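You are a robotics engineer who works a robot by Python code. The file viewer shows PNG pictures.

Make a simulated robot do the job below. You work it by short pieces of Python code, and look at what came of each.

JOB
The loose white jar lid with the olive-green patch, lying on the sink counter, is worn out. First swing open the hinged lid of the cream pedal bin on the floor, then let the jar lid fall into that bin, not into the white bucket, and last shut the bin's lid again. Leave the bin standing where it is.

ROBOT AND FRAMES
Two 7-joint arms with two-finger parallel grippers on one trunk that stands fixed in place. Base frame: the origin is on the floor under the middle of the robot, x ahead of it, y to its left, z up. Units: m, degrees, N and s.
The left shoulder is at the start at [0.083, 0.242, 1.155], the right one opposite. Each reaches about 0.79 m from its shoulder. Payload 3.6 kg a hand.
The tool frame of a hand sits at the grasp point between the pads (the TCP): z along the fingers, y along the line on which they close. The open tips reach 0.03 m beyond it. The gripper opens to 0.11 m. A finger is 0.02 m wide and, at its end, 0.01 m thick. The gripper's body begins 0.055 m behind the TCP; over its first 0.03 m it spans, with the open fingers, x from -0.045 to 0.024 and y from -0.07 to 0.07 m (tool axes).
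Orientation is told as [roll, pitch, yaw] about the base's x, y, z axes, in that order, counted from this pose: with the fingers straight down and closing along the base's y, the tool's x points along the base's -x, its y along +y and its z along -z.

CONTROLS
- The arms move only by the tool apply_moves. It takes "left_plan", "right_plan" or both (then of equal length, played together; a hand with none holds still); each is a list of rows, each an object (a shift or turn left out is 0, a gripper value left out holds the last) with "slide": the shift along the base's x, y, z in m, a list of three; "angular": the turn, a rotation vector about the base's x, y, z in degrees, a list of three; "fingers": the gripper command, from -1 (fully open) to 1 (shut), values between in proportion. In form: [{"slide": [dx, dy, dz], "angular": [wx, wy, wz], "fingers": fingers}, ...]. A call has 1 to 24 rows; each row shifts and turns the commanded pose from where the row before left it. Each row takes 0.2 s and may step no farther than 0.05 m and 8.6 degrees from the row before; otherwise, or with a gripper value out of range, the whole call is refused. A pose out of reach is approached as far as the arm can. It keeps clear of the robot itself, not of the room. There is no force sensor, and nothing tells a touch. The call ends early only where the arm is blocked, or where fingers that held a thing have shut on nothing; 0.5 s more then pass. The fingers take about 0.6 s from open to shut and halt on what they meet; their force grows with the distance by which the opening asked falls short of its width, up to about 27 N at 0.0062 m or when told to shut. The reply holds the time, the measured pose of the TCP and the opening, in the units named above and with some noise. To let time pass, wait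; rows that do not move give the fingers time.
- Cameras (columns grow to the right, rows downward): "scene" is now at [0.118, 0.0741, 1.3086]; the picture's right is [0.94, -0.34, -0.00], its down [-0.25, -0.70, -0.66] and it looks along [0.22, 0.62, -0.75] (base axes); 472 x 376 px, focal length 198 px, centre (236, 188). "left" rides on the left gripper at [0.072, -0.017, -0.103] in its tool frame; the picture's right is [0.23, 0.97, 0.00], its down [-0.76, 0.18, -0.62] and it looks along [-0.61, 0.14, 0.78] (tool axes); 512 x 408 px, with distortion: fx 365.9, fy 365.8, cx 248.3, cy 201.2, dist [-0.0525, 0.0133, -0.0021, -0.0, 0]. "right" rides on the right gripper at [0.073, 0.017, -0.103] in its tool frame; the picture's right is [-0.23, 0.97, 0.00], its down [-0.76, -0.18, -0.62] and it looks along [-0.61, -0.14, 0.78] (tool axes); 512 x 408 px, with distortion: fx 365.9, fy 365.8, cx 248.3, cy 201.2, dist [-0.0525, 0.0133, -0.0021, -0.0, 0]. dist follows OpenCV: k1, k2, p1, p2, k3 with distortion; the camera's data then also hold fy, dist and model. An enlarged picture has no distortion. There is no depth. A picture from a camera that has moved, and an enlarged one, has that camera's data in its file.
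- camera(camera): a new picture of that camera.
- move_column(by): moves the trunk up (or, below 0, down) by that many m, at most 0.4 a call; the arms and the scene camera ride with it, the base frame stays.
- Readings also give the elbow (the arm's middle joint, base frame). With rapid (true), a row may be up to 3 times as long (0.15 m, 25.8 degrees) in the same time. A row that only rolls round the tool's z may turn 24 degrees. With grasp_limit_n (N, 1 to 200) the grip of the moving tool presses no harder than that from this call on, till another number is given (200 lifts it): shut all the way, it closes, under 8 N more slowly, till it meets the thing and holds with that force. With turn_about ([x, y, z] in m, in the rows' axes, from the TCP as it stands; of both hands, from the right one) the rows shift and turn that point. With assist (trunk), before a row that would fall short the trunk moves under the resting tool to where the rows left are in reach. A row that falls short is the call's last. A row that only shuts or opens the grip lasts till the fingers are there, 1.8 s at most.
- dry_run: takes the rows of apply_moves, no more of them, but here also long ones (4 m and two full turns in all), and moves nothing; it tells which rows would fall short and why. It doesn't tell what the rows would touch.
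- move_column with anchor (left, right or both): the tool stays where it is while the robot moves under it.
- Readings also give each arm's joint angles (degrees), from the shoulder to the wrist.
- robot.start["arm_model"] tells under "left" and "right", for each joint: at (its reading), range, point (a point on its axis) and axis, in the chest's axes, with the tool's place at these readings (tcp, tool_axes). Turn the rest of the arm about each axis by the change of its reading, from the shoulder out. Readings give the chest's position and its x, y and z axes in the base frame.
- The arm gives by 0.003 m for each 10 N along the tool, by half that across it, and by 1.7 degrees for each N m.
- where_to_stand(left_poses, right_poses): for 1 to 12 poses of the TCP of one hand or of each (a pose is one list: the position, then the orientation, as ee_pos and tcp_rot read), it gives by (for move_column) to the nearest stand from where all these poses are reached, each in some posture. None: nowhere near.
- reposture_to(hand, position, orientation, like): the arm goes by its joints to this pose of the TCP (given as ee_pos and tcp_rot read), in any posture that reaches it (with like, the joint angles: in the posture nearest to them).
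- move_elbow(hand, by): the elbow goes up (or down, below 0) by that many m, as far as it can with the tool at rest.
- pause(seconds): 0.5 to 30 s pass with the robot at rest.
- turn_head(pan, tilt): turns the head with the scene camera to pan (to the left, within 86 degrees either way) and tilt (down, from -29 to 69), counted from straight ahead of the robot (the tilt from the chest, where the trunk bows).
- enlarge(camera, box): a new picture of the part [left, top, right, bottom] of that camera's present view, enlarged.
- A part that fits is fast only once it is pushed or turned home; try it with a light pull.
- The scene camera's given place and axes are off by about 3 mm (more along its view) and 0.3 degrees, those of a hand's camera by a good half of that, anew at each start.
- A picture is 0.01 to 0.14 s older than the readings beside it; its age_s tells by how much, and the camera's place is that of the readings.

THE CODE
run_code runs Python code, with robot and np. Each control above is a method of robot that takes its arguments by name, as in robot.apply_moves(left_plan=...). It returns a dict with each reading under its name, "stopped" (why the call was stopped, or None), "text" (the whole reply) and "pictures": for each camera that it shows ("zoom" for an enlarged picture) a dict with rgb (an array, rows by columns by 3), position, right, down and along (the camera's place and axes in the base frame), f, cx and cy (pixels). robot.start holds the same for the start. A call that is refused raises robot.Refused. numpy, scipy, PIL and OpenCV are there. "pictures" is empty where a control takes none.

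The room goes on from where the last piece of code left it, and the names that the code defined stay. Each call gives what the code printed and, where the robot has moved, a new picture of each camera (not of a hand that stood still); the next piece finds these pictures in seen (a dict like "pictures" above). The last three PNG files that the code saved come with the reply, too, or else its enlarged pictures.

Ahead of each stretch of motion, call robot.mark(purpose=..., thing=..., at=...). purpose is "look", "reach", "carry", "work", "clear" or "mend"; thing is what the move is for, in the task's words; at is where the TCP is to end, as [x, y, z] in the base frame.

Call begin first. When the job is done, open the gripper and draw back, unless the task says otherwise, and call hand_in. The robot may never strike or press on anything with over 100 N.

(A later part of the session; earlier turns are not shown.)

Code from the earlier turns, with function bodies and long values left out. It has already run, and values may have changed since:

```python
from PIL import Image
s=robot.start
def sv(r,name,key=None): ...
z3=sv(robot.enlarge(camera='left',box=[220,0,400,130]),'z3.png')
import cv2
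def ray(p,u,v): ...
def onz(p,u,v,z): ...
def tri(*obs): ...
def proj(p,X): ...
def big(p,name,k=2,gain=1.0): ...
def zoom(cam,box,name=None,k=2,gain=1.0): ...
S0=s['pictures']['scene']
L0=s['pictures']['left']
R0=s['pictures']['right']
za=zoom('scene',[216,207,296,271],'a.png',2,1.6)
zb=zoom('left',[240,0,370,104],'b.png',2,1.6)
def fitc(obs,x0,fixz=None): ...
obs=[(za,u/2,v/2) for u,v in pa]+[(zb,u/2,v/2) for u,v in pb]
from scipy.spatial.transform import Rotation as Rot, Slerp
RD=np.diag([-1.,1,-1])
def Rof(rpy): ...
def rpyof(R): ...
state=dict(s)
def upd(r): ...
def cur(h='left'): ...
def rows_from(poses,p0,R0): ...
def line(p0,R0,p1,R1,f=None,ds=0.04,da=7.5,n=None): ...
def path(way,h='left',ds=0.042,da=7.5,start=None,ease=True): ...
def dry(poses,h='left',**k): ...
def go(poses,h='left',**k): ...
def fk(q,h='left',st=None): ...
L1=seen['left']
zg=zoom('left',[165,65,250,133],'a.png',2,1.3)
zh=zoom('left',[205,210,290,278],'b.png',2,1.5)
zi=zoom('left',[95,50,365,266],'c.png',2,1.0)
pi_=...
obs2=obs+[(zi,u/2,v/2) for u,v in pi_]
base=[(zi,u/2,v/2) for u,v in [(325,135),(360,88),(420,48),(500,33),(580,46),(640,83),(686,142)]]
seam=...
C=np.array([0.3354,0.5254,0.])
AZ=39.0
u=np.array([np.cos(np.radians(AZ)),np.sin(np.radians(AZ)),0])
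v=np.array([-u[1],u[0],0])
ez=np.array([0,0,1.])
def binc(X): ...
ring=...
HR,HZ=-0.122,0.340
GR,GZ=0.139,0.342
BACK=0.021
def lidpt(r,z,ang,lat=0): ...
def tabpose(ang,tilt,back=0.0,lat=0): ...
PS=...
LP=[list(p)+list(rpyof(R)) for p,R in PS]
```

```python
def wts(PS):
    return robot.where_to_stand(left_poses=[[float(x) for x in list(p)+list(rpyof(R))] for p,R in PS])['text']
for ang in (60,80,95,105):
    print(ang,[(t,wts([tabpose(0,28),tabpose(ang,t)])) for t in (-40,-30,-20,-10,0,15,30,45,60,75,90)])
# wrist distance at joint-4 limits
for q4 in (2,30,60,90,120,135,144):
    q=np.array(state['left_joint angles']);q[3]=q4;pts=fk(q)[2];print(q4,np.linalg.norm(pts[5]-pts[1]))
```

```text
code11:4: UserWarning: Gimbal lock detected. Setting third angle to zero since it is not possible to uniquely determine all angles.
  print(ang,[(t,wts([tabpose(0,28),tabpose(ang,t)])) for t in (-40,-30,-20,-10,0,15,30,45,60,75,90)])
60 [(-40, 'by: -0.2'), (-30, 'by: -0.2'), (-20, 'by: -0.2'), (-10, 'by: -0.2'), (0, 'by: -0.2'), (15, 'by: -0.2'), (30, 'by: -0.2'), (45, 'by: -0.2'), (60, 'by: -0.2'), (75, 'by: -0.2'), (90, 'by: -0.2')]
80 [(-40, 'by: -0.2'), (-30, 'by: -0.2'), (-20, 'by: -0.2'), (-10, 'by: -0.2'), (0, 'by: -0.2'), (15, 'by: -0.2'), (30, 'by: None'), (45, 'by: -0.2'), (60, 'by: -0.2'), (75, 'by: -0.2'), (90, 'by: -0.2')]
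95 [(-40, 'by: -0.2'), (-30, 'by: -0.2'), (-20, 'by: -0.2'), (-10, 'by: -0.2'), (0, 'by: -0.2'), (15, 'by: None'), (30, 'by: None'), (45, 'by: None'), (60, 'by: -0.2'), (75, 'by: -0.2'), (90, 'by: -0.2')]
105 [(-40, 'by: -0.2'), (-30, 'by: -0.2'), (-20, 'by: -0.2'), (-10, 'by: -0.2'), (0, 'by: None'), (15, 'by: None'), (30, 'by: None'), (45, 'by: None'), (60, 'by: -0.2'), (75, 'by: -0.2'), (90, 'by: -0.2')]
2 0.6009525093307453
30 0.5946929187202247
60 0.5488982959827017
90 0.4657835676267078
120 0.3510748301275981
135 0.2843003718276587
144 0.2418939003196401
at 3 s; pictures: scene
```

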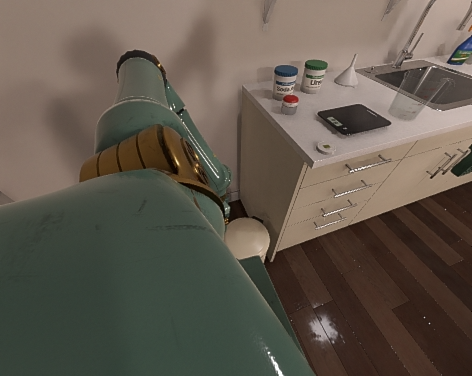

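```python
import re,time
p0,R0_=cur()
def need(W,zdir):
    # pose with wrist centre at W and fingers along zdir
    z=np.array(zdir,float);z/=np.linalg.norm(z)
    R=Rot.align_vectors([z],[[0,0,-1]])[0].as_matrix()@Rof([0,0,20])
    t=robot.dry_run(left_plan=rows_from([(np.array(W)+0.19*z,R)],p0,R0_))['text']
    m=re.search(r'trunk moved by (-?[\d.]+)',t)
    return (0.0 if 'every row' in t else (float(m.group(1)) if m else None)),t
t0=time.time()
for d in ([0,0.35,-1],[0.5,0.35,-1],[1,0.3,-0.5]):
    d=np.array(d,float);d/=np.linalg.norm(d)
    print(d,[(round(k,2),need(np.array([0.082,0.242,1.155])+d*k,d)[0]) for k in np.arange(0.58,0.92,0.03)],time.time()-t0)
print(robot.dry_run(left_plan=rows_from([tabpose(0,28)],p0,R0_))['text'])
```

```text
[ 0.      0.3304 -0.9439] [(np.float64(0.58), 0.0), (np.float64(0.61), -0.1), (np.float64(0.64), -0.1), (np.float64(0.67), -0.15), (np.float64(0.7), -0.2), (np.float64(0.73), -0.2), (np.float64(0.76), -0.25), (np.float64(0.79), -0.25), (np.float64(0.82), -0.25), (np.float64(0.85), None), (np.float64(0.88), None), (np.float64(0.91), None)] 6.188056468963623
[ 0.4268  0.2988 -0.8536] [(np.float64(0.58), 0.0), (np.float64(0.61), -0.05), (np.float64(0.64), -0.1), (np.float64(0.67), -0.15), (np.float64(0.7), -0.15), (np.float64(0.73), -0.2), (np.float64(0.76), -0.2), (np.float64(0.79), -0.25), (np.float64(0.82), -0.25), (np.float64(0.85), -0.25), (np.float64(0.88), None), (np.float64(0.91), None)] 12.082390546798706
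[ 0.8639  0.2592 -0.4319] [(np.float64(0.58), 0.0), (np.float64(0.61), -0.1), (np.float64(0.64), -0.15), (np.float64(0.67), -0.2), (np.float64(0.7), -0.2), (np.float64(0.73), -0.25), (np.float64(0.76), -0.25), (np.float64(0.79), None), (np.float64(0.82), None), (np.float64(0.85), None), (np.float64(0.88), None), (np.float64(0.91), None)] 19.97969341278076
left hand would fall short: row 1 (row 1: the arm is stretched; short by 0.17 m and 16.0 degrees; the last pose is in reach with the trunk moved by -0.2 m; with assist the robot looks for a place from which the rows are in reach)
at 3 s; pictures: scene
```

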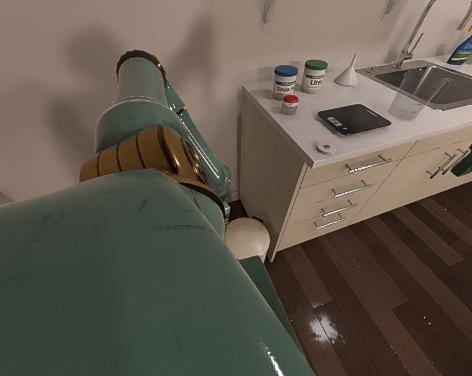

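```python
robot.mark(purpose='reach',thing='hinged lid of the cream pedal bin',at=[0.17,0.46,0.52])
r=upd(robot.move_column(by=-0.2));print(r['text'])
```

```text
time: 6.0
left_ee_pos: [0.1694, 0.4598, 0.5195]
left_tcp_rot: [0.0, 10.1, 15.0]
left_grip_width: 0.11
left_joint angles: [13.1, 102.2, -73.4, 124.4, 44.2, -27.3, 80.9]
left_elbow: [0.1851, 0.5529, 0.9847]
right_ee_pos: [0.4029, 0.0797, 0.9914]
right_tcp_rot: [-0.1, 0.0, 0.1]
right_grip_width: 0.1099
right_joint angles: [154.1, -0.9, -84.4, 91.6, -87.8, 113.5, -121.9]
right_elbow: [0.4066, -0.2068, 1.1488]
trunk travel left (down, up): [-0.071, 0.692]
chest position: [0.1508, -0.0004, 0.9567]
chest axes: [[0.9079, 0.0, -0.4193], [-0.0001, 1.0, -0.0003], [0.4193, 0.0003, 0.9079]]
head pan, tilt: [70.3, 48.5]
at 6 s; pictures: scene, right, left
```

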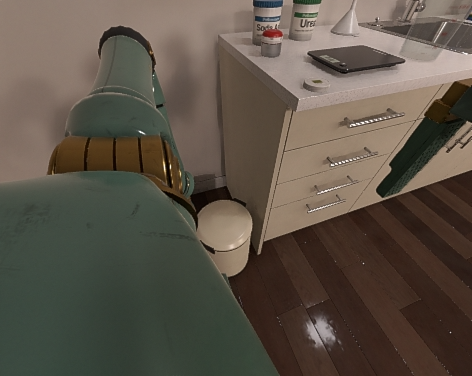

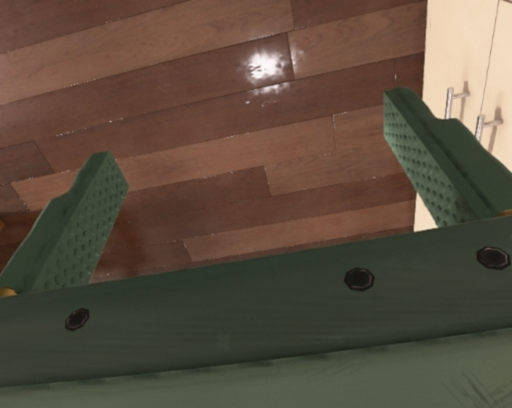

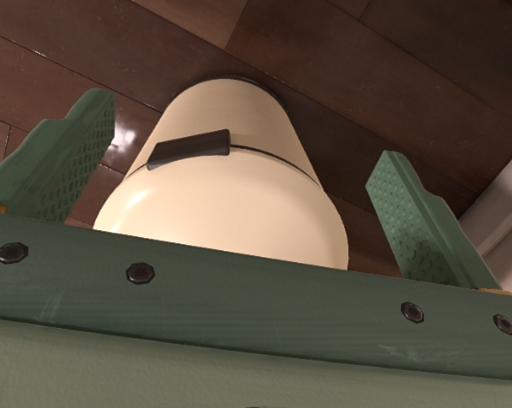

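```python
S2=seen['scene'];L2=seen['left'];print(S2['position'])
zl=zoom('scene',[185,194,265,258],'a.png',2,1.2)
zm=zoom('left',[135,105,245,193],'b.png',2,1.2)
zn=zoom('scene',[222,192,258,221],'c.png',2,1.8)
```

```text
[0.2307 0.0742 1.097 ]
at 6 s; pictures: a.png, b.png, c.png
```

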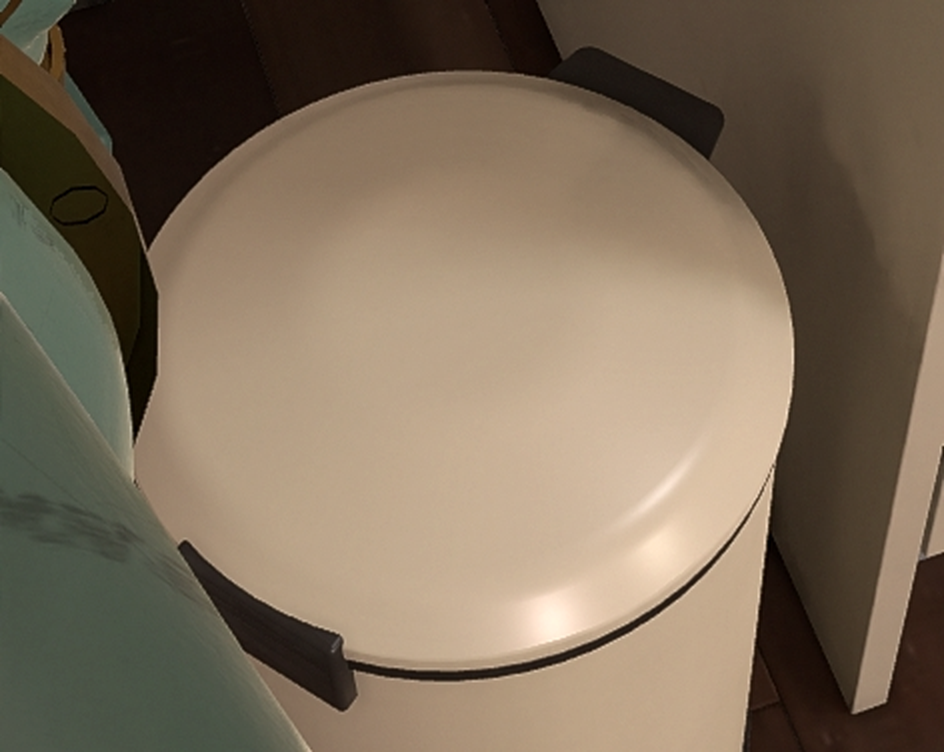

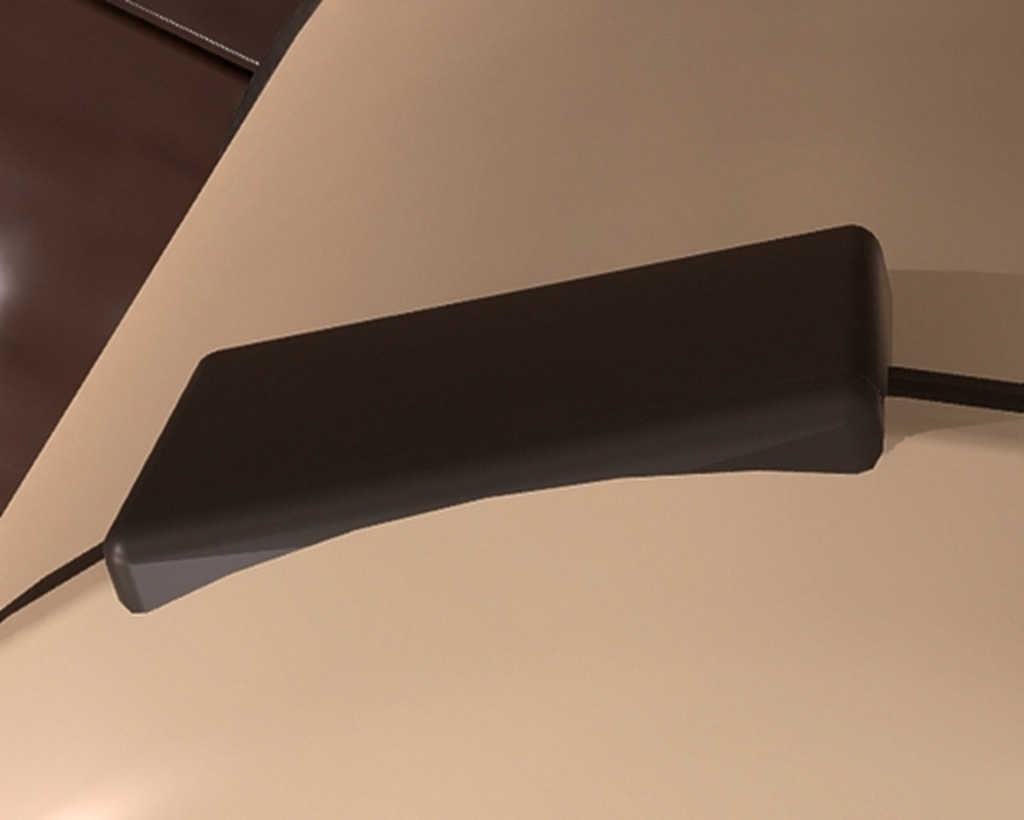

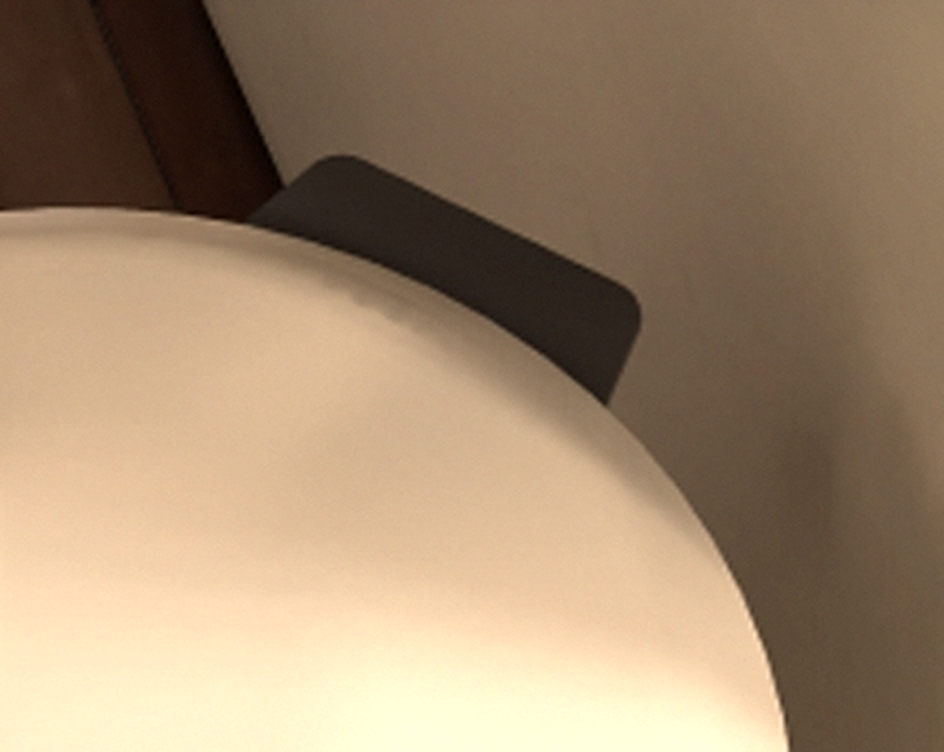

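```python
def T(n,*o):
    X,e=tri(*[(p,a/2,b/2) for p,a,b in o]);print(n,X,binc(X),np.round(e,4));return X
T('hinge top outer -v',(zg,181,457),(zm,116,547),(zl,335,646))
T('hinge top inner -v',(zg,192,511),(zm,135,613),(zl,338,633))
T('hinge top inner +v',(zg,790,391),(zm,868,472),(zl,187,540))
T('hinge bot outer -v',(zg,229,347),(zm,206,355),(zl,343,711))
T('seam -v',(zg,170,474),(zm,103,552),(zl,347,664))
T('tabA',(za,439,102),(zb,760,404),(zh,708,533),(zn,335,156))
T('tabB',(za,560,161),(zb,561,492),(zn,637,299))
for z in (0.34,0.345,0.35):
    print(z)
    for nm,p,pts in (('S2',zn,[(247,222),(318,163),(365,159),(622,283),(640,328),(607,403)]),('L0',zb,[(759,317),(763,395),(752,411),(575,491),(552,487),(517,431)]),('L1',zh,[(723,389),(720,508),(685,546),(650,553)])):
        print(nm,[tuple(np.round(binc(onz(p,a/2,b/2,z))[:2],4).tolist()) for a,b in pts])
seam2=[(zl,a/2,b/2) for a,b in [(350,665),(400,674),(460,677),(530,667),(600,642),(660,608),(720,555),(755,505)]]+[(zm,a/2,b/2) for a,b in [(5,611),(103,552),(890,380),(1020,397)]]
print(fitc(seam+seam2,[0.34,0.54,0.12,0.33]))
# side silhouette radius
print(fitc(obs2+[(zl,a/2,b/2) for a,b in [(148,248),(200,178),(280,118),(380,80),(470,70),(550,78),(630,106),(708,158),(770,243),(794,350),(785,435)]],[0.34,0.54,0.12,0.34]))
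print(fk(state['left_joint angles']))
```

```text
hinge top outer -v [0.2594 0.4215 0.3537] [-0.1244 -0.0329  0.3537] [0.0007 0.0005 0.0003]
hinge top inner -v [0.2625 0.4248 0.3573] [-0.12   -0.0323  0.3573] [0.0003 0.0009 0.0011]
hinge top inner +v [0.2223 0.4773 0.3532] [-0.1181  0.0338  0.3532] [0.0006 0.0012 0.0012]
hinge bot outer -v [0.2583 0.4205 0.3059] [-0.1259 -0.033   0.3059] [0.0008 0.0011 0.0008]
seam -v [0.2637 0.42   0.3444] [-0.1221 -0.0368  0.3444] [0.0012 0.0017 0.0022]
tabA [0.4283 0.6424 0.3458] [0.1458 0.0325 0.3458] [0.0019 0.0022 0.0016 0.0019]
tabB [0.4692 0.5927 0.3431] [ 0.1464 -0.0319  0.3431] [0.0003 0.0011 0.001 ]
0.34
S2 [(0.1256, 0.0409), (0.1445, 0.037), (0.1499, 0.0299), (0.1496, -0.0259), (0.1423, -0.0338), (0.1244, -0.037)]
L0 [(0.1253, 0.0396), (0.1479, 0.0339), (0.1511, 0.0294), (0.1501, -0.0285), (0.1457, -0.0346), (0.1247, -0.0386)]
L1 [(0.1283, 0.0378), (0.1482, 0.0338), (0.1537, 0.0278), (0.1538, 0.0228)]
0.345
S2 [(0.1224, 0.0387), (0.1411, 0.0348), (0.1465, 0.0278), (0.1462, -0.0276), (0.1389, -0.0354), (0.1212, -0.0386)]
L0 [(0.1236, 0.0391), (0.1461, 0.0335), (0.1492, 0.029), (0.1482, -0.0286), (0.1439, -0.0347), (0.123, -0.0387)]
L1 [(0.1247, 0.038), (0.1445, 0.0341), (0.1498, 0.0282), (0.1499, 0.0232)]
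0.35
S2 [(0.1191, 0.0366), (0.1377, 0.0327), (0.1431, 0.0257), (0.1428, -0.0293), (0.1356, -0.0371), (0.118, -0.0402)]
L0 [(0.1219, 0.0387), (0.1443, 0.033), (0.1474, 0.0285), (0.1464, -0.0287), (0.1421, -0.0347), (0.1213, -0.0387)]
L1 [(0.1211, 0.0382), (0.1407, 0.0344), (0.146, 0.0285), (0.1461, 0.0236)]
(array([0.3353, 0.5249, 0.1245, 0.3345]), np.float64(0.001312080669252813))
(array([0.3352, 0.526 , 0.1265, 0.3485]), np.float64(0.002508253001497429))
(array([0.1697, 0.4593, 0.5212]), array([[-0.952 , -0.2565, -0.1674],
       [-0.2525,  0.9665, -0.0451],
       [ 0.1733, -0.0008, -0.9849]]), array([[0.1686, 0.173 , 0.9487],
       [0.1686, 0.2411, 0.9486],
       [0.1726, 0.3326, 0.9681],
       [0.1845, 0.5519, 0.9849],
       [0.1917, 0.5434, 0.8889],
       [0.2015, 0.4679, 0.7084],
       [0.1923, 0.4654, 0.6541]]))
at 6 s; pictures: none, as the robot has not moved
```

```python
Lm,e=tri((S0,323,329),(R0,265,61),(L0,190,61),(L1,125,129),(S2,322,332));print(Lm,e)
Lt=Lm*np.array([1,1,-1])
for p,a,b in ((zi,360/2,503/2),(za,512/2,477/2),(z3,170,66),(zl,655/2,497/2),(zi,265/2,322/2)):
    for z in (0.365,0.375):
        X=onz(p,a,b,z);l=Lt-X;l/=np.linalg.norm(l);c=p['position']-X;c/=np.linalg.norm(c);n=l+c;n/=np.linalg.norm(n)
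        rho=np.linalg.norm((X-C)[:2]);print(z,(X-C)[:2],n,'rho',round(rho,3),'Rs',round(rho/np.linalg.norm(n[:2]),3))
# camera housing in the first scene picture
im=cv2.resize(S0['rgb'][0:140,205:325],None,fx=8,fy=8,interpolation=cv2.INTER_CUBIC);im=np.clip(im*1.5,0,255).astype(np.uint8)
def drawbox(im,p,o,ax,lo,hi,tf,col):
    cs=np.array([[a,b,c] for a in (lo[0],hi[0]) for b in (lo[1],hi[1]) for c in (lo[2],hi[2])])
    uv=tf(proj(p,o+cs@np.array(ax)))
    for i in range(8):
        for j in range(i):
            if bin(i^j).count('1')==1: cv2.line(im,tuple(uv[i].astype(int).tolist()),tuple(uv[j].astype(int).tolist()),col,1)
tf=lambda uv:(uv-[205,0])*8
drawbox(im,S0,L0['position'],[L0['right'],L0['down'],L0['along']],[-.021,-.021,-.023],[.021,.021,0],tf,(255,0,0))
drawbox(im,S0,np.array(s['left_ee_pos']),RD,[-.045,-.07,-.085],[.024,.07,-.055],tf,(255,255,0))
Image.fromarray(im).save('a.png')
```

```text
[ 1.6233 -0.0057 -2.7618] [0.01937870339771834, 0.014538969863654, 0.06574017152869827, 0.017174724121773014, 0.03357990630913499]
0.365 [ 0.0185 -0.048 ] [ 0.0113 -0.1488  0.9888] rho 0.051 Rs 0.344
0.375 [ 0.0136 -0.049 ] [ 0.0129 -0.149   0.9888] rho 0.051 Rs 0.34
0.365 [ 0.0396 -0.0814] [ 0.1126 -0.278   0.954 ] rho 0.091 Rs 0.302
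0.375 [ 0.0369 -0.0853] [ 0.1139 -0.2776  0.9539] rho 0.093 Rs 0.31
0.365 [ 0.0479 -0.0398] [ 0.147  -0.159   0.9763] rho 0.062 Rs 0.288
0.375 [ 0.0461 -0.0411] [ 0.1482 -0.1591  0.9761] rho 0.062 Rs 0.284
0.365 [ 0.0424 -0.0942] [ 0.1478 -0.3148  0.9376] rho 0.103 Rs 0.297
0.375 [ 0.0404 -0.0991] [ 0.149  -0.3143  0.9376] rho 0.107 Rs 0.308
0.365 [-0.0319 -0.106 ] [ 0.0644 -0.0734  0.9952] rho 0.111 Rs 1.133
0.375 [-0.0357 -0.1057] [ 0.0659 -0.0737  0.9951] rho 0.112 Rs 1.129
at 6 s; pictures: a.png
```

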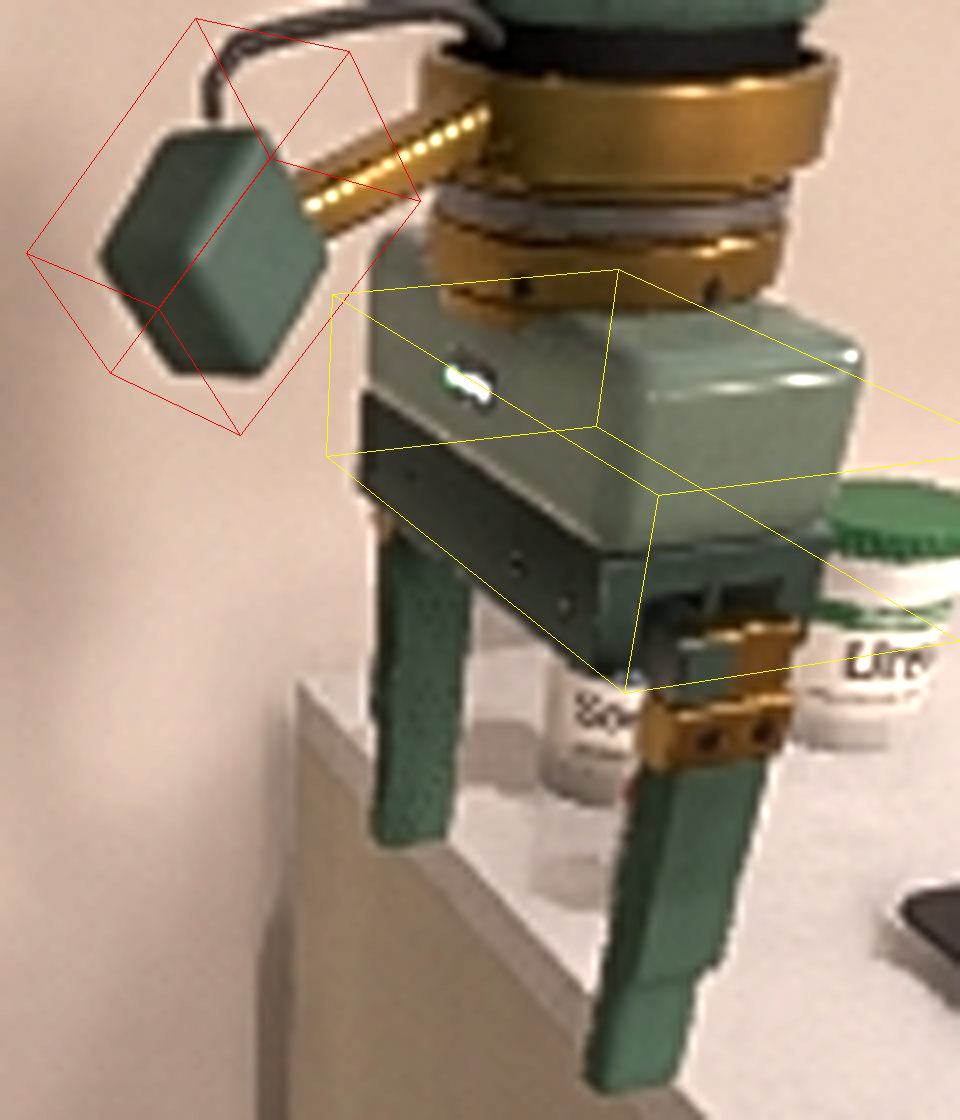

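```python
HR,HZ=-0.123,0.342
ER,EZ=0.131,0.342      # where the pads' inner edge meets the tab
ET=np.array([0.010,0,0.013])
def tabpose(ang,tilt,back=0.0,lat=0,dr=0):
    R=Rof([0,-tilt,AZ]);return lidpt(ER+dr,EZ,ang,lat)-R@ET-R[:,2]*back,R
for tend in (60,70,80,90,100):
    PS=[tabpose(0,15,0.085),tabpose(0,22)]+[tabpose(a,22+(tend-22)*a/100) for a in range(10,111,10)]
    print(tend,end=' ');dry(PS)
    print([round(float(np.linalg.norm(p-0.19*R[:,2]-np.array([0.1686,0.241,0.9486]))),3) for p,R in PS])
```

```text
60 13 rows: every row is in reach
[0.51, 0.57, 0.53, 0.488, 0.444, 0.4, 0.356, 0.316, 0.284, 0.264, 0.26, 0.274, 0.304]
70 13 rows: every row is in reach
[0.51, 0.57, 0.529, 0.487, 0.442, 0.398, 0.356, 0.32, 0.293, 0.279, 0.283, 0.304, 0.34]
80 13 rows: every row is in reach
[0.51, 0.57, 0.528, 0.485, 0.441, 0.398, 0.359, 0.327, 0.306, 0.299, 0.31, 0.337, 0.377]
90 13 rows: left hand would fall short: row 13 (row 13: joint 7 at its end (1 is at the shoulder); short by 0.028 m and 4.0 degrees; another posture of the arm reaches the last pose; with assist the robot looks for a place from which the rows are in reach)
[0.51, 0.57, 0.527, 0.484, 0.44, 0.4, 0.364, 0.337, 0.322, 0.323, 0.339, 0.371, 0.413]
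100 13 rows: left hand would fall short: row 12, 13 (row 12: joint 7 at its end (1 is at the shoulder); short by 0.015 m and 3.0 degrees; another posture of the arm reaches the last pose; with assist the robot looks for a place from which the rows are in reach)
[0.51, 0.57, 0.526, 0.483, 0.441, 0.402, 0.371, 0.349, 0.341, 0.348, 0.37, 0.404, 0.447]
at 6 s; pictures: scene
```

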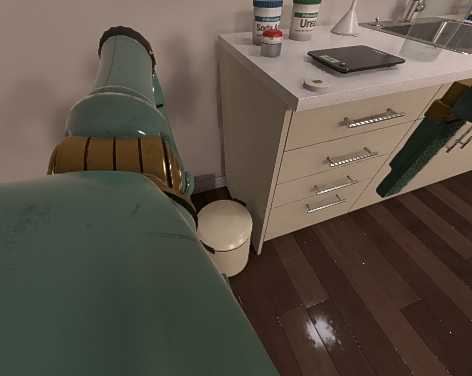

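```python
fw=lambda w:1-2*w/0.11
pg,Rg=tabpose(0,22,0.06)
P2=path([(np.array([0.31,0.53,0.49]),Rof([0,-10,30]),fw(0.094)),(pg,Rg,fw(0.094))])
r=dry(P2)
if r['every row is in reach']:
    robot.mark(purpose='reach',thing='hinged lid of the cream pedal bin',at=pg.tolist())
    r=go(P2);print(pg)
```

```text
8 rows: every row is in reach
at 6 s; pictures: scene
```

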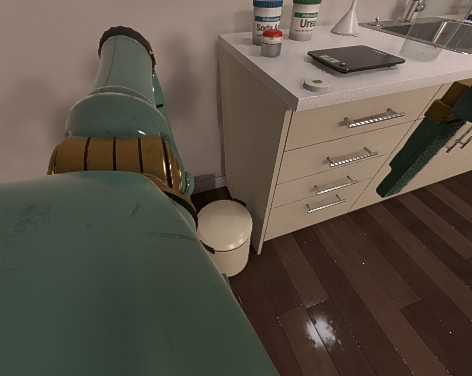

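```python
robot.mark(purpose='reach',thing='hinged lid of the cream pedal bin',at=pg.tolist())
r=go(P2);print(pg)
zo=zoom('left',[130,20,370,212],'a.png',2,1.2)
zp=zoom('scene',[185,165,285,245],'b.png',2,1.5)
```

```text
time: 8.0
left_ee_pos: [0.4221, 0.5951, 0.4148]
left_tcp_rot: [-0.1, -21.7, 39.1]
left_grip_width: 0.094
left_joint angles: [32.4, 71.2, -59.9, 74.9, 49.4, -28.0, 80.5]
left_elbow: [0.2015, 0.5284, 0.8265]
right_ee_pos: [0.4038, 0.0796, 0.9894]
right_tcp_rot: [-0.1, 0.1, 0.1]
right_grip_width: 0.1099
right_joint angles: [154.1, -0.9, -84.5, 91.6, -87.8, 113.5, -121.9]
right_elbow: [0.4089, -0.2099, 1.1488]
left joints allow a turn about the tool's z of: [320.0, -260.0]
trunk travel left (down, up): [-0.071, 0.692]
chest position: [0.151, -0.0005, 0.9567]
chest axes: [[0.9078, -0.0001, -0.4194], [0.0, 1.0, -0.0002], [0.4194, 0.0002, 0.9078]]
head pan, tilt: [70.3, 48.5]
[0.4232 0.5965 0.4134]
at 8 s; pictures: scene, left, a.png, b.png
```

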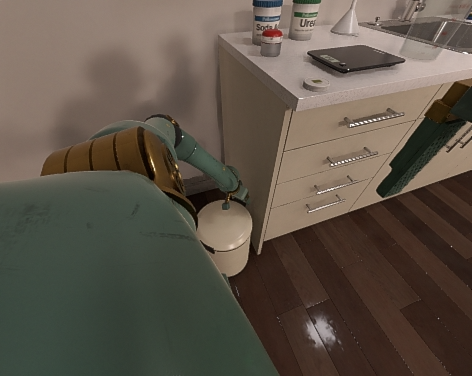

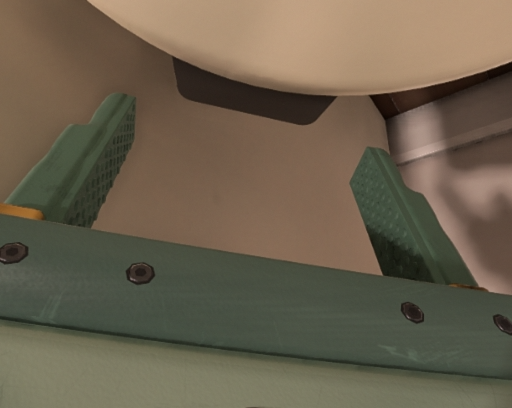

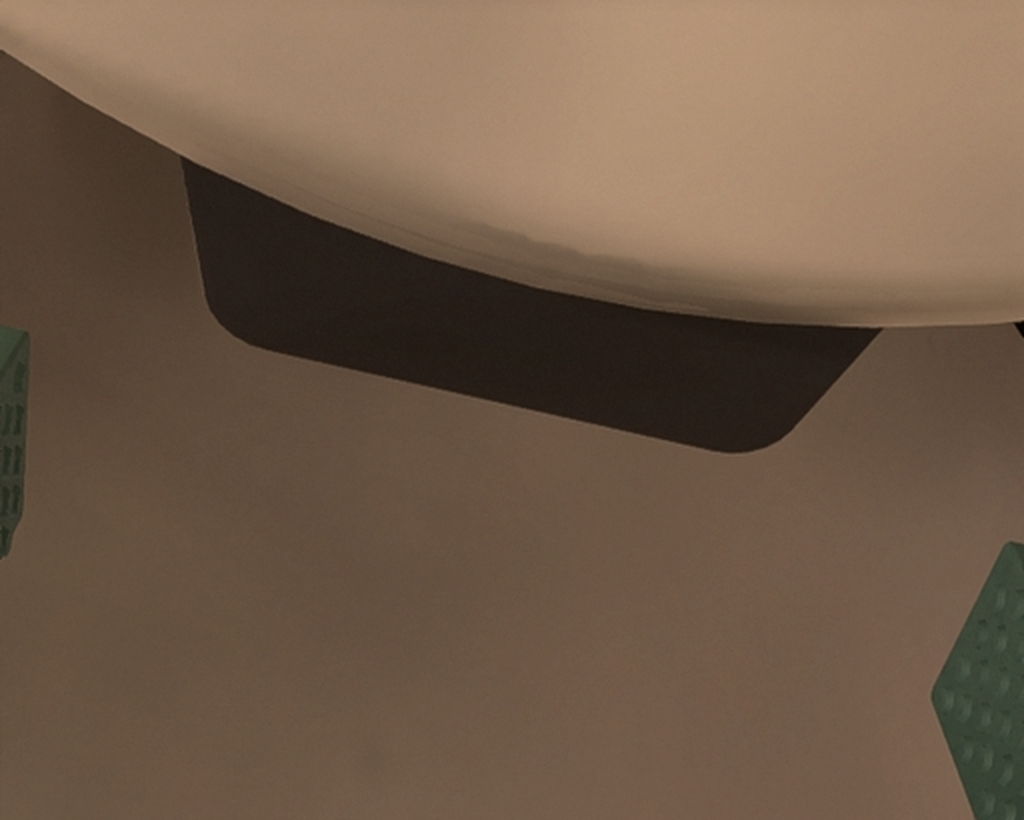

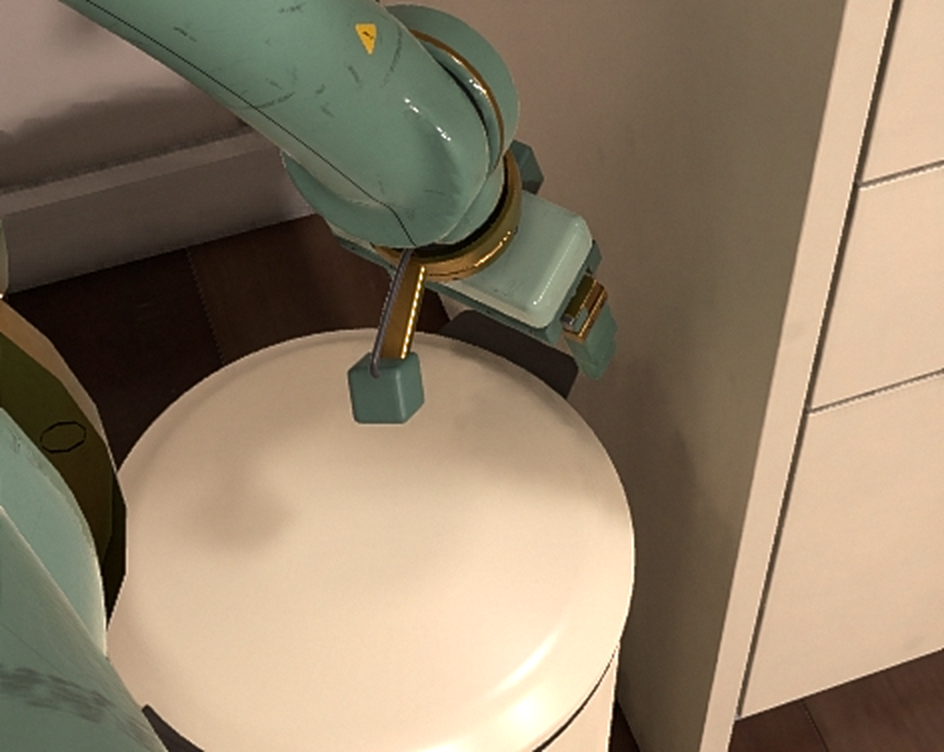

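```python
T('tabA',(zb,759,405),(zh,708,533),(zo,762,448))
T('tabB',(zb,562,492),(zo,226,334))
T('tabA',(zn,338,156),(zo,762,448))
T('tabB',(zn,638,301),(zo,226,334))
for z in (0.34,0.343,0.346,0.349):
    print(z,[tuple(np.round(binc(onz(zo,a/2,b/2,z))[:2],4).tolist()) for a,b in [(883,328),(792,431),(718,451),(258,347),(205,298),(181,156)]])
p,R=tabpose(0,22)
for nm,t in (('tipB',[-0.01,-0.057,0.03]),('fingB',[-0.013,-0.062,0.0]),('body',[-0.024,-0.062,-0.055]),('bulge',[-0.045,-0.03,-0.055])):print(nm,p+R@np.array(t))
```

```text
tabA [0.4281 0.6422 0.3497] [0.1455 0.0324 0.3497] [0.0018 0.0008 0.002 ]
tabB [0.4682 0.5912 0.3509] [ 0.1446 -0.0324  0.3509] [0. 0.]
tabA [0.4238 0.6359 0.3552] [0.1383 0.0302 0.3552] [0.0019 0.0019]
tabB [0.4661 0.5887 0.3518] [ 0.1414 -0.0331  0.3518] [0.0018 0.0018]
0.34 [(0.1308, 0.0444), (0.1507, 0.0406), (0.1573, 0.0327), (0.1569, -0.0295), (0.1506, -0.0366), (0.13, -0.0403)]
0.343 [(0.1282, 0.0431), (0.1477, 0.0394), (0.1542, 0.0317), (0.1538, -0.0292), (0.1476, -0.0362), (0.1275, -0.0398)]
0.346 [(0.1256, 0.0418), (0.1447, 0.0382), (0.151, 0.0306), (0.1507, -0.029), (0.1446, -0.0358), (0.1249, -0.0393)]
0.349 [(0.123, 0.0405), (0.1417, 0.037), (0.1479, 0.0296), (0.1476, -0.0287), (0.1416, -0.0354), (0.1223, -0.0389)]
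tipB [0.4924 0.5792 0.3337]
fingB [0.489  0.57   0.3627]
body [0.4809 0.5635 0.4178]
bulge [0.4759 0.6006 0.4257]
at 8 s; pictures: none, as the robot has not moved
```

```python
ER,EZ=0.130,0.346;HR,HZ=-0.123,0.344
p,R=tabpose(0,22,lat=0.0005)
robot.mark(purpose='reach',thing='hinged lid of the cream pedal bin',at=p.tolist())
P3=line(*cur(),p,R,f=fw(0.094),n=3)+[(p,R,fw(0.094)),(p,R,1.0)]
r=go(P3,grasp_limit_n=12);print(p)
zq=zoom('left',[100,60,400,300],'a.png',2,1.2)
zr=zoom('scene',[185,175,285,255],'b.png',2,1.5)
```

```text
time: 10.7
left_ee_pos: [0.4433, 0.6098, 0.3616]
left_tcp_rot: [0.2, -22.4, 39.0]
left_grip_width: 0.0726
left_joint angles: [40.6, 58.1, -65.9, 51.5, 63.2, -20.3, 57.9]
left_elbow: [0.2324, 0.4921, 0.7709]
right_ee_pos: [0.404, 0.0795, 0.9891]
right_tcp_rot: [-0.1, 0.1, 0.1]
right_grip_width: 0.1099
right_joint angles: [154.1, -0.9, -84.5, 91.6, -87.8, 113.5, -121.9]
right_elbow: [0.4089, -0.2099, 1.1488]
left joints allow a turn about the tool's z of: [360.0, -250.0]
trunk travel left (down, up): [-0.071, 0.692]
chest position: [0.1512, -0.0008, 0.9567]
chest axes: [[0.9078, -0.0003, -0.4195], [0.0004, 1.0, 0.0], [0.4195, -0.0002, 0.9078]]
head pan, tilt: [70.3, 48.5]
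[0.4395 0.6104 0.3618]
at 11 s; pictures: scene, left, a.png, b.png
```

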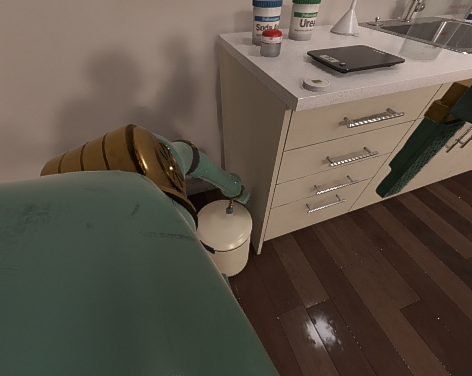

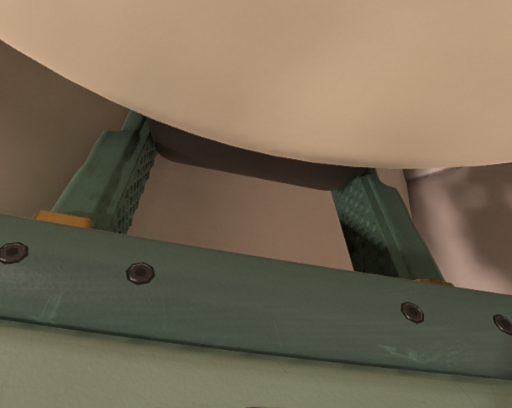

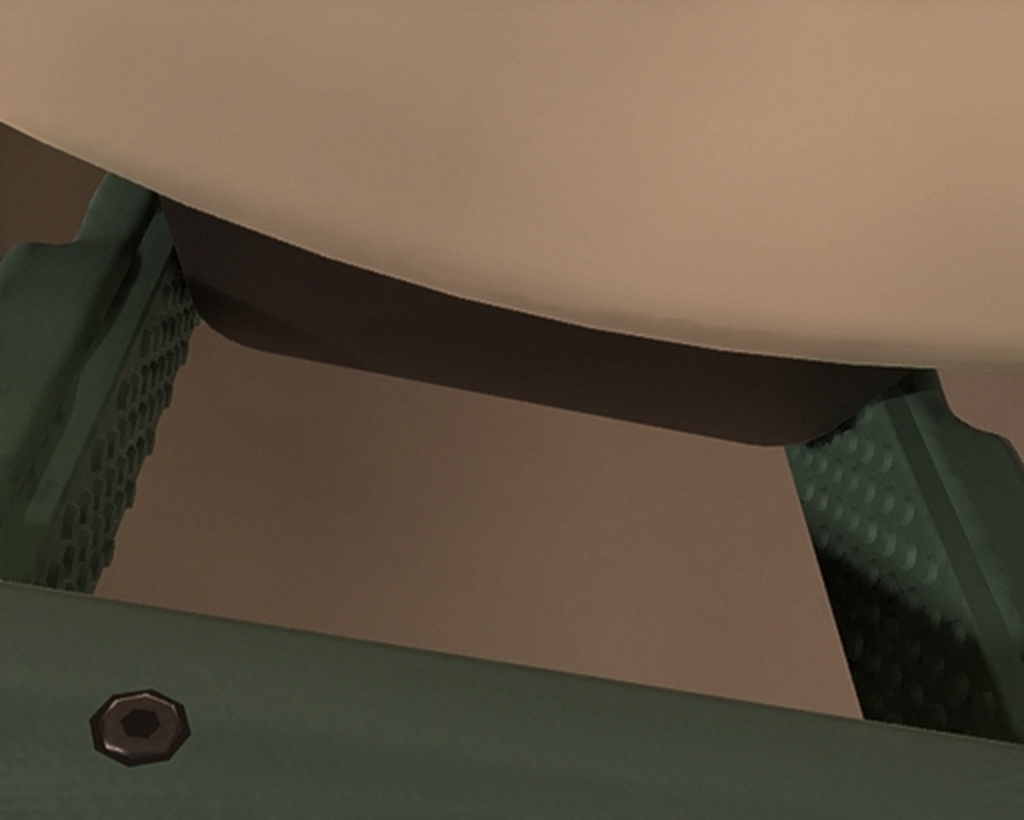

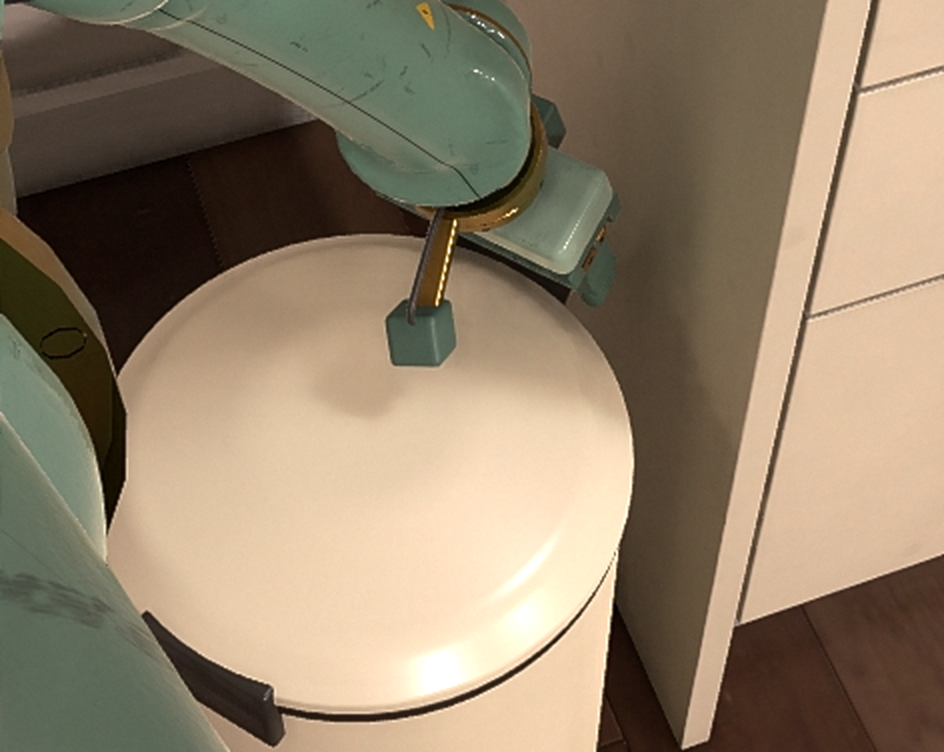

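```python
r=robot.camera(camera='left');print(r['text'],r.keys())
def tcp_from_cam(p):
    # camera pose in the tool frame, from the start
    R0s=Rof(s['left_tcp_rot']);Rc0=np.array([L0['right'],L0['down'],L0['along']]).T
    Rtc=R0s.T@Rc0;ttc=R0s.T@(L0['position']-np.array(s['left_ee_pos']))
    R=np.array([p['right'],p['down'],p['along']]).T@Rtc.T
    return p['position']-R@ttc,rpyof(Rot.from_matrix(R).as_matrix())
print(tcp_from_cam(r['pictures']['left']),tcp_from_cam(zo))
for z in (0.349,0.351):
    print(z,[tuple(np.round(binc(onz(zq,a/2,b/2,z))[:2],4).tolist()) for a,b in [(915,369),(830,432),(765,445),(255,348),(195,310),(160,197)]])
print(onz(zl,343/2,711/2,0.306),onz(zr,274/2,746/2,0.306),onz(zl,187/2,540/2,0.355),onz(zr,148/2,610/2,0.355))
```

```text
taken dict_keys(['stopped', 'text', 'taken', 'pictures'])
(array([0.4438, 0.6093, 0.3608]), array([ -0.1117, -22.3837,  39.1873])) (array([0.4239, 0.5965, 0.4135]), array([ -0.4186, -21.8107,  39.4218]))
0.349 [(0.1307, 0.0411), (0.1456, 0.0381), (0.1509, 0.0321), (0.151, -0.0301), (0.1458, -0.0369), (0.128, -0.0402)]
0.351 [(0.1282, 0.0396), (0.1427, 0.0367), (0.1479, 0.0308), (0.148, -0.0299), (0.1429, -0.0365), (0.1256, -0.0397)]
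[0.2578 0.4197 0.306 ] [0.2581 0.4202 0.306 ] [0.2216 0.4753 0.355 ] [0.2213 0.4757 0.355 ]
at 11 s; pictures: none, as the robot has not moved
```

```python
p0,R0_=cur();e=binc(p0+R0_@ET);print(e)
ER,LAT,EZ=e[0],e[1],e[2]
tiltof=lambda a:22+53*a/100
angs=[2,6,12,19,26,33,40,46,50]
P4=[tabpose(a,tiltof(a),lat=LAT) for a in angs]
robot.mark(purpose='work',thing='hinged lid of the cream pedal bin',at=P4[-1][0].tolist())
r=go(P4);print(P4[-1][0])
zs=zoom('left',[100,60,400,300],'a.png',2,1.2)
zt=zoom('scene',[175,165,305,285],'b.png',2,1.5)
```

```text
[ 0.1327 -0.0023  0.3458]
time: 13.1
left_ee_pos: [0.3649, 0.5512, 0.5572]
left_tcp_rot: [0.1, -48.7, 39.0]
left_grip_width: 0.0722
left_joint angles: [-6.8, 96.5, -44.1, 119.2, -5.2, -70.5, 168.6]
left_elbow: [0.1937, 0.5542, 0.9519]
right_ee_pos: [0.4038, 0.0797, 0.9891]
right_tcp_rot: [-0.1, 0.1, 0.1]
right_grip_width: 0.1099
right_joint angles: [153.9, -0.9, -84.6, 91.7, -87.8, 113.4, -121.9]
right_elbow: [0.4077, -0.2089, 1.149]
left joints allow a turn about the tool's z of: [360.0, 0.0]
trunk travel left (down, up): [-0.071, 0.692]
chest position: [0.151, -0.001, 0.9572]
chest axes: [[0.9083, 0.0, -0.4183], [-0.0001, 1.0, -0.0002], [0.4183, 0.0002, 0.9083]]
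head pan, tilt: [70.3, 48.5]
[0.3655 0.5468 0.5571]
at 13 s; pictures: scene, left, a.png, b.png
```

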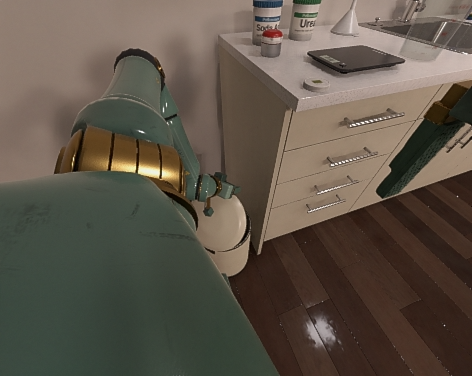

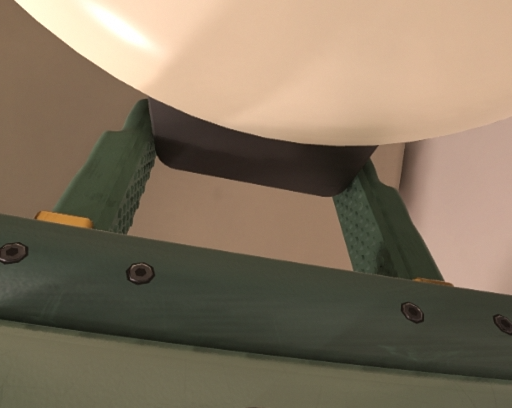

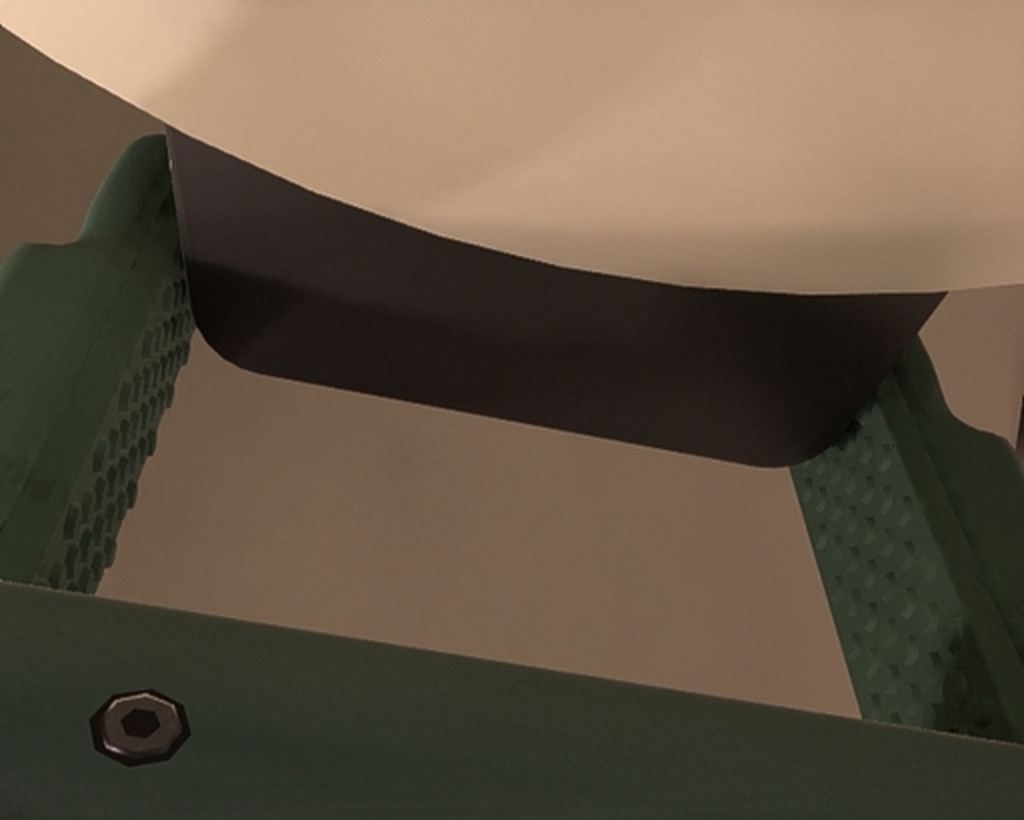

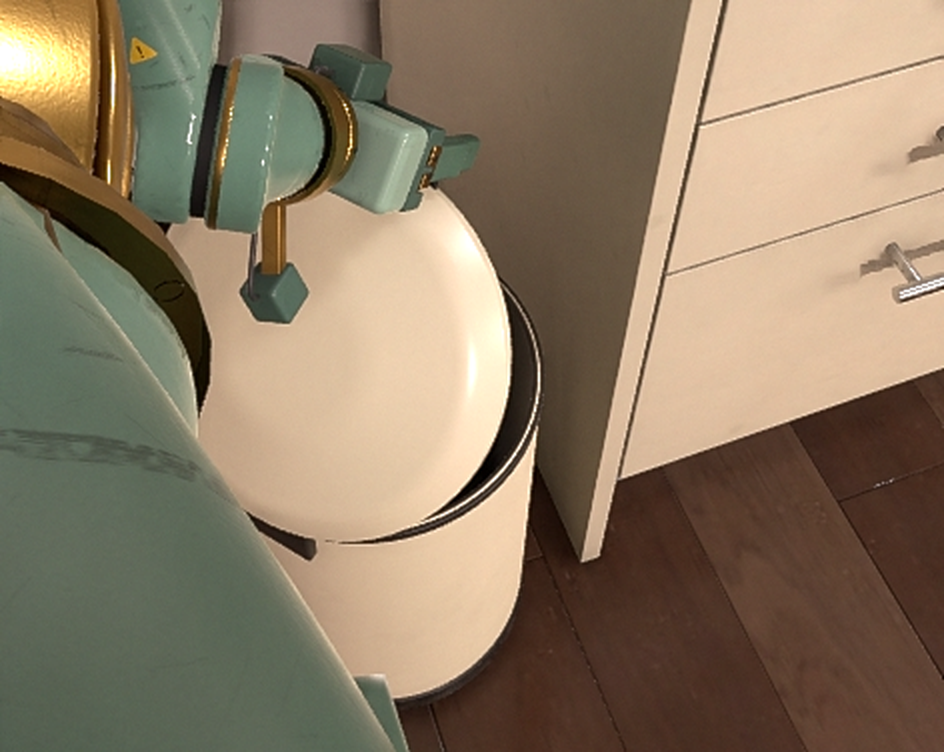

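```python
print(tcp_from_cam(zs),tcp_from_cam(robot.camera(camera='left')['pictures']['left']))
def circ(r,z,ang=None):
    t=np.linspace(0,2*np.pi,90)
    if ang is None: return np.array([C+u*r*np.cos(a)+v*r*np.sin(a)+ez*z for a in t])
    return np.array([lidpt(r*np.cos(a),z,ang,r*np.sin(a)) for a in t])
def overlay(p,sets,name,gain=1.4):
    im=np.clip(cv2.resize(p['rgb'],None,fx=2,fy=2,interpolation=cv2.INTER_CUBIC)*gain,0,255).astype(np.uint8)
    for X,col in sets:
        for a,b in proj(p,X)*2:
            if abs(a)<5000 and abs(b)<5000: cv2.circle(im,(int(round(a)),int(round(b))),1,col,-1)
    Image.fromarray(im).save(name)
tabo=np.array([(0.121,0.040),(0.142,0.0365),(0.147,0.030),(0.147,-0.029),(0.142,-0.0355),(0.121,-0.039)])
def tabpts(ang): return np.array([lidpt(a[0]+(b[0]-a[0])*t,0.350,ang,a[1]+(b[1]-a[1])*t) for a,b in zip(tabo[:-1],tabo[1:]) for t in np.linspace(0,1,12)])
zu=zoom('scene',[180,190,290,280])
overlay(zu,[(circ(0.1255,0.334),(255,0,0)),(circ(0.126,0.0),(255,0,0)),(circ(0.1265,0.342,50),(0,255,0)),(circ(0.1265,0.348,50),(0,0,255))],'a.png')
overlay(zs,[(tabpts(50),(0,255,0)),(circ(0.1265,0.348,50),(0,0,255))],'b.png')
a=S2['rgb'][225:285,205:265].astype(float);b=seen['scene']['rgb'][225:285,205:265].astype(float)
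Image.fromarray(np.clip(np.hstack([a*1.5,b*1.5,128+2*(a-b)]),0,255).astype(np.uint8)).resize((1260,420),Image.BICUBIC).save('c.png')
for tend in (65,70,75,80):
    print(tend,end=' ');dry([tabpose(a,48.5+(tend-48.5)*(a-50)/50,lat=0.001) for a in range(55,111,5)])
```

```text
(array([0.3662, 0.5517, 0.5575]), array([ -0.1698, -48.6846,  39.193 ])) (array([0.3662, 0.5517, 0.5575]), array([ -0.1698, -48.6846,  39.193 ]))
65 12 rows: left hand would fall short: row 6, 7, 8, 9, 10, 11, 12 (row 6: joint 3, 7 at its end (1 is at the shoulder); short by 0.023 m and 2.0 degrees; another posture of the arm reaches the last pose; with assist the robot looks for a place from which the rows are in reach)
70 12 rows: left hand would fall short: row 5, 6, 7, 8, 9, 10, 11, 12 (row 5: joint 3, 7 at its end (1 is at the shoulder); short by 0.016 m and 2.0 degrees; another posture of the arm reaches the last pose; with assist the robot looks for a place from which the rows are in reach)
75 12 rows: left hand would fall short: row 4, 5, 6, 7, 8, 9, 10, 11, 12 (row 4: joint 3, 7 at its end (1 is at the shoulder); short by 0.005 m and 1.0 degrees; another posture of the arm reaches the last pose; with assist the robot looks for a place from which the rows are in reach)
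80 12 rows: left hand would fall short: row 4, 5, 6, 7, 8, 9, 10, 11, 12 (row 4: joint 3, 7 at its end (1 is at the shoulder); short by 0.016 m and 2.0 degrees; another posture of the arm reaches the last pose; with assist the robot looks for a place from which the rows are in reach)
at 13 s; pictures: scene, a.png, b.png, c.png
```

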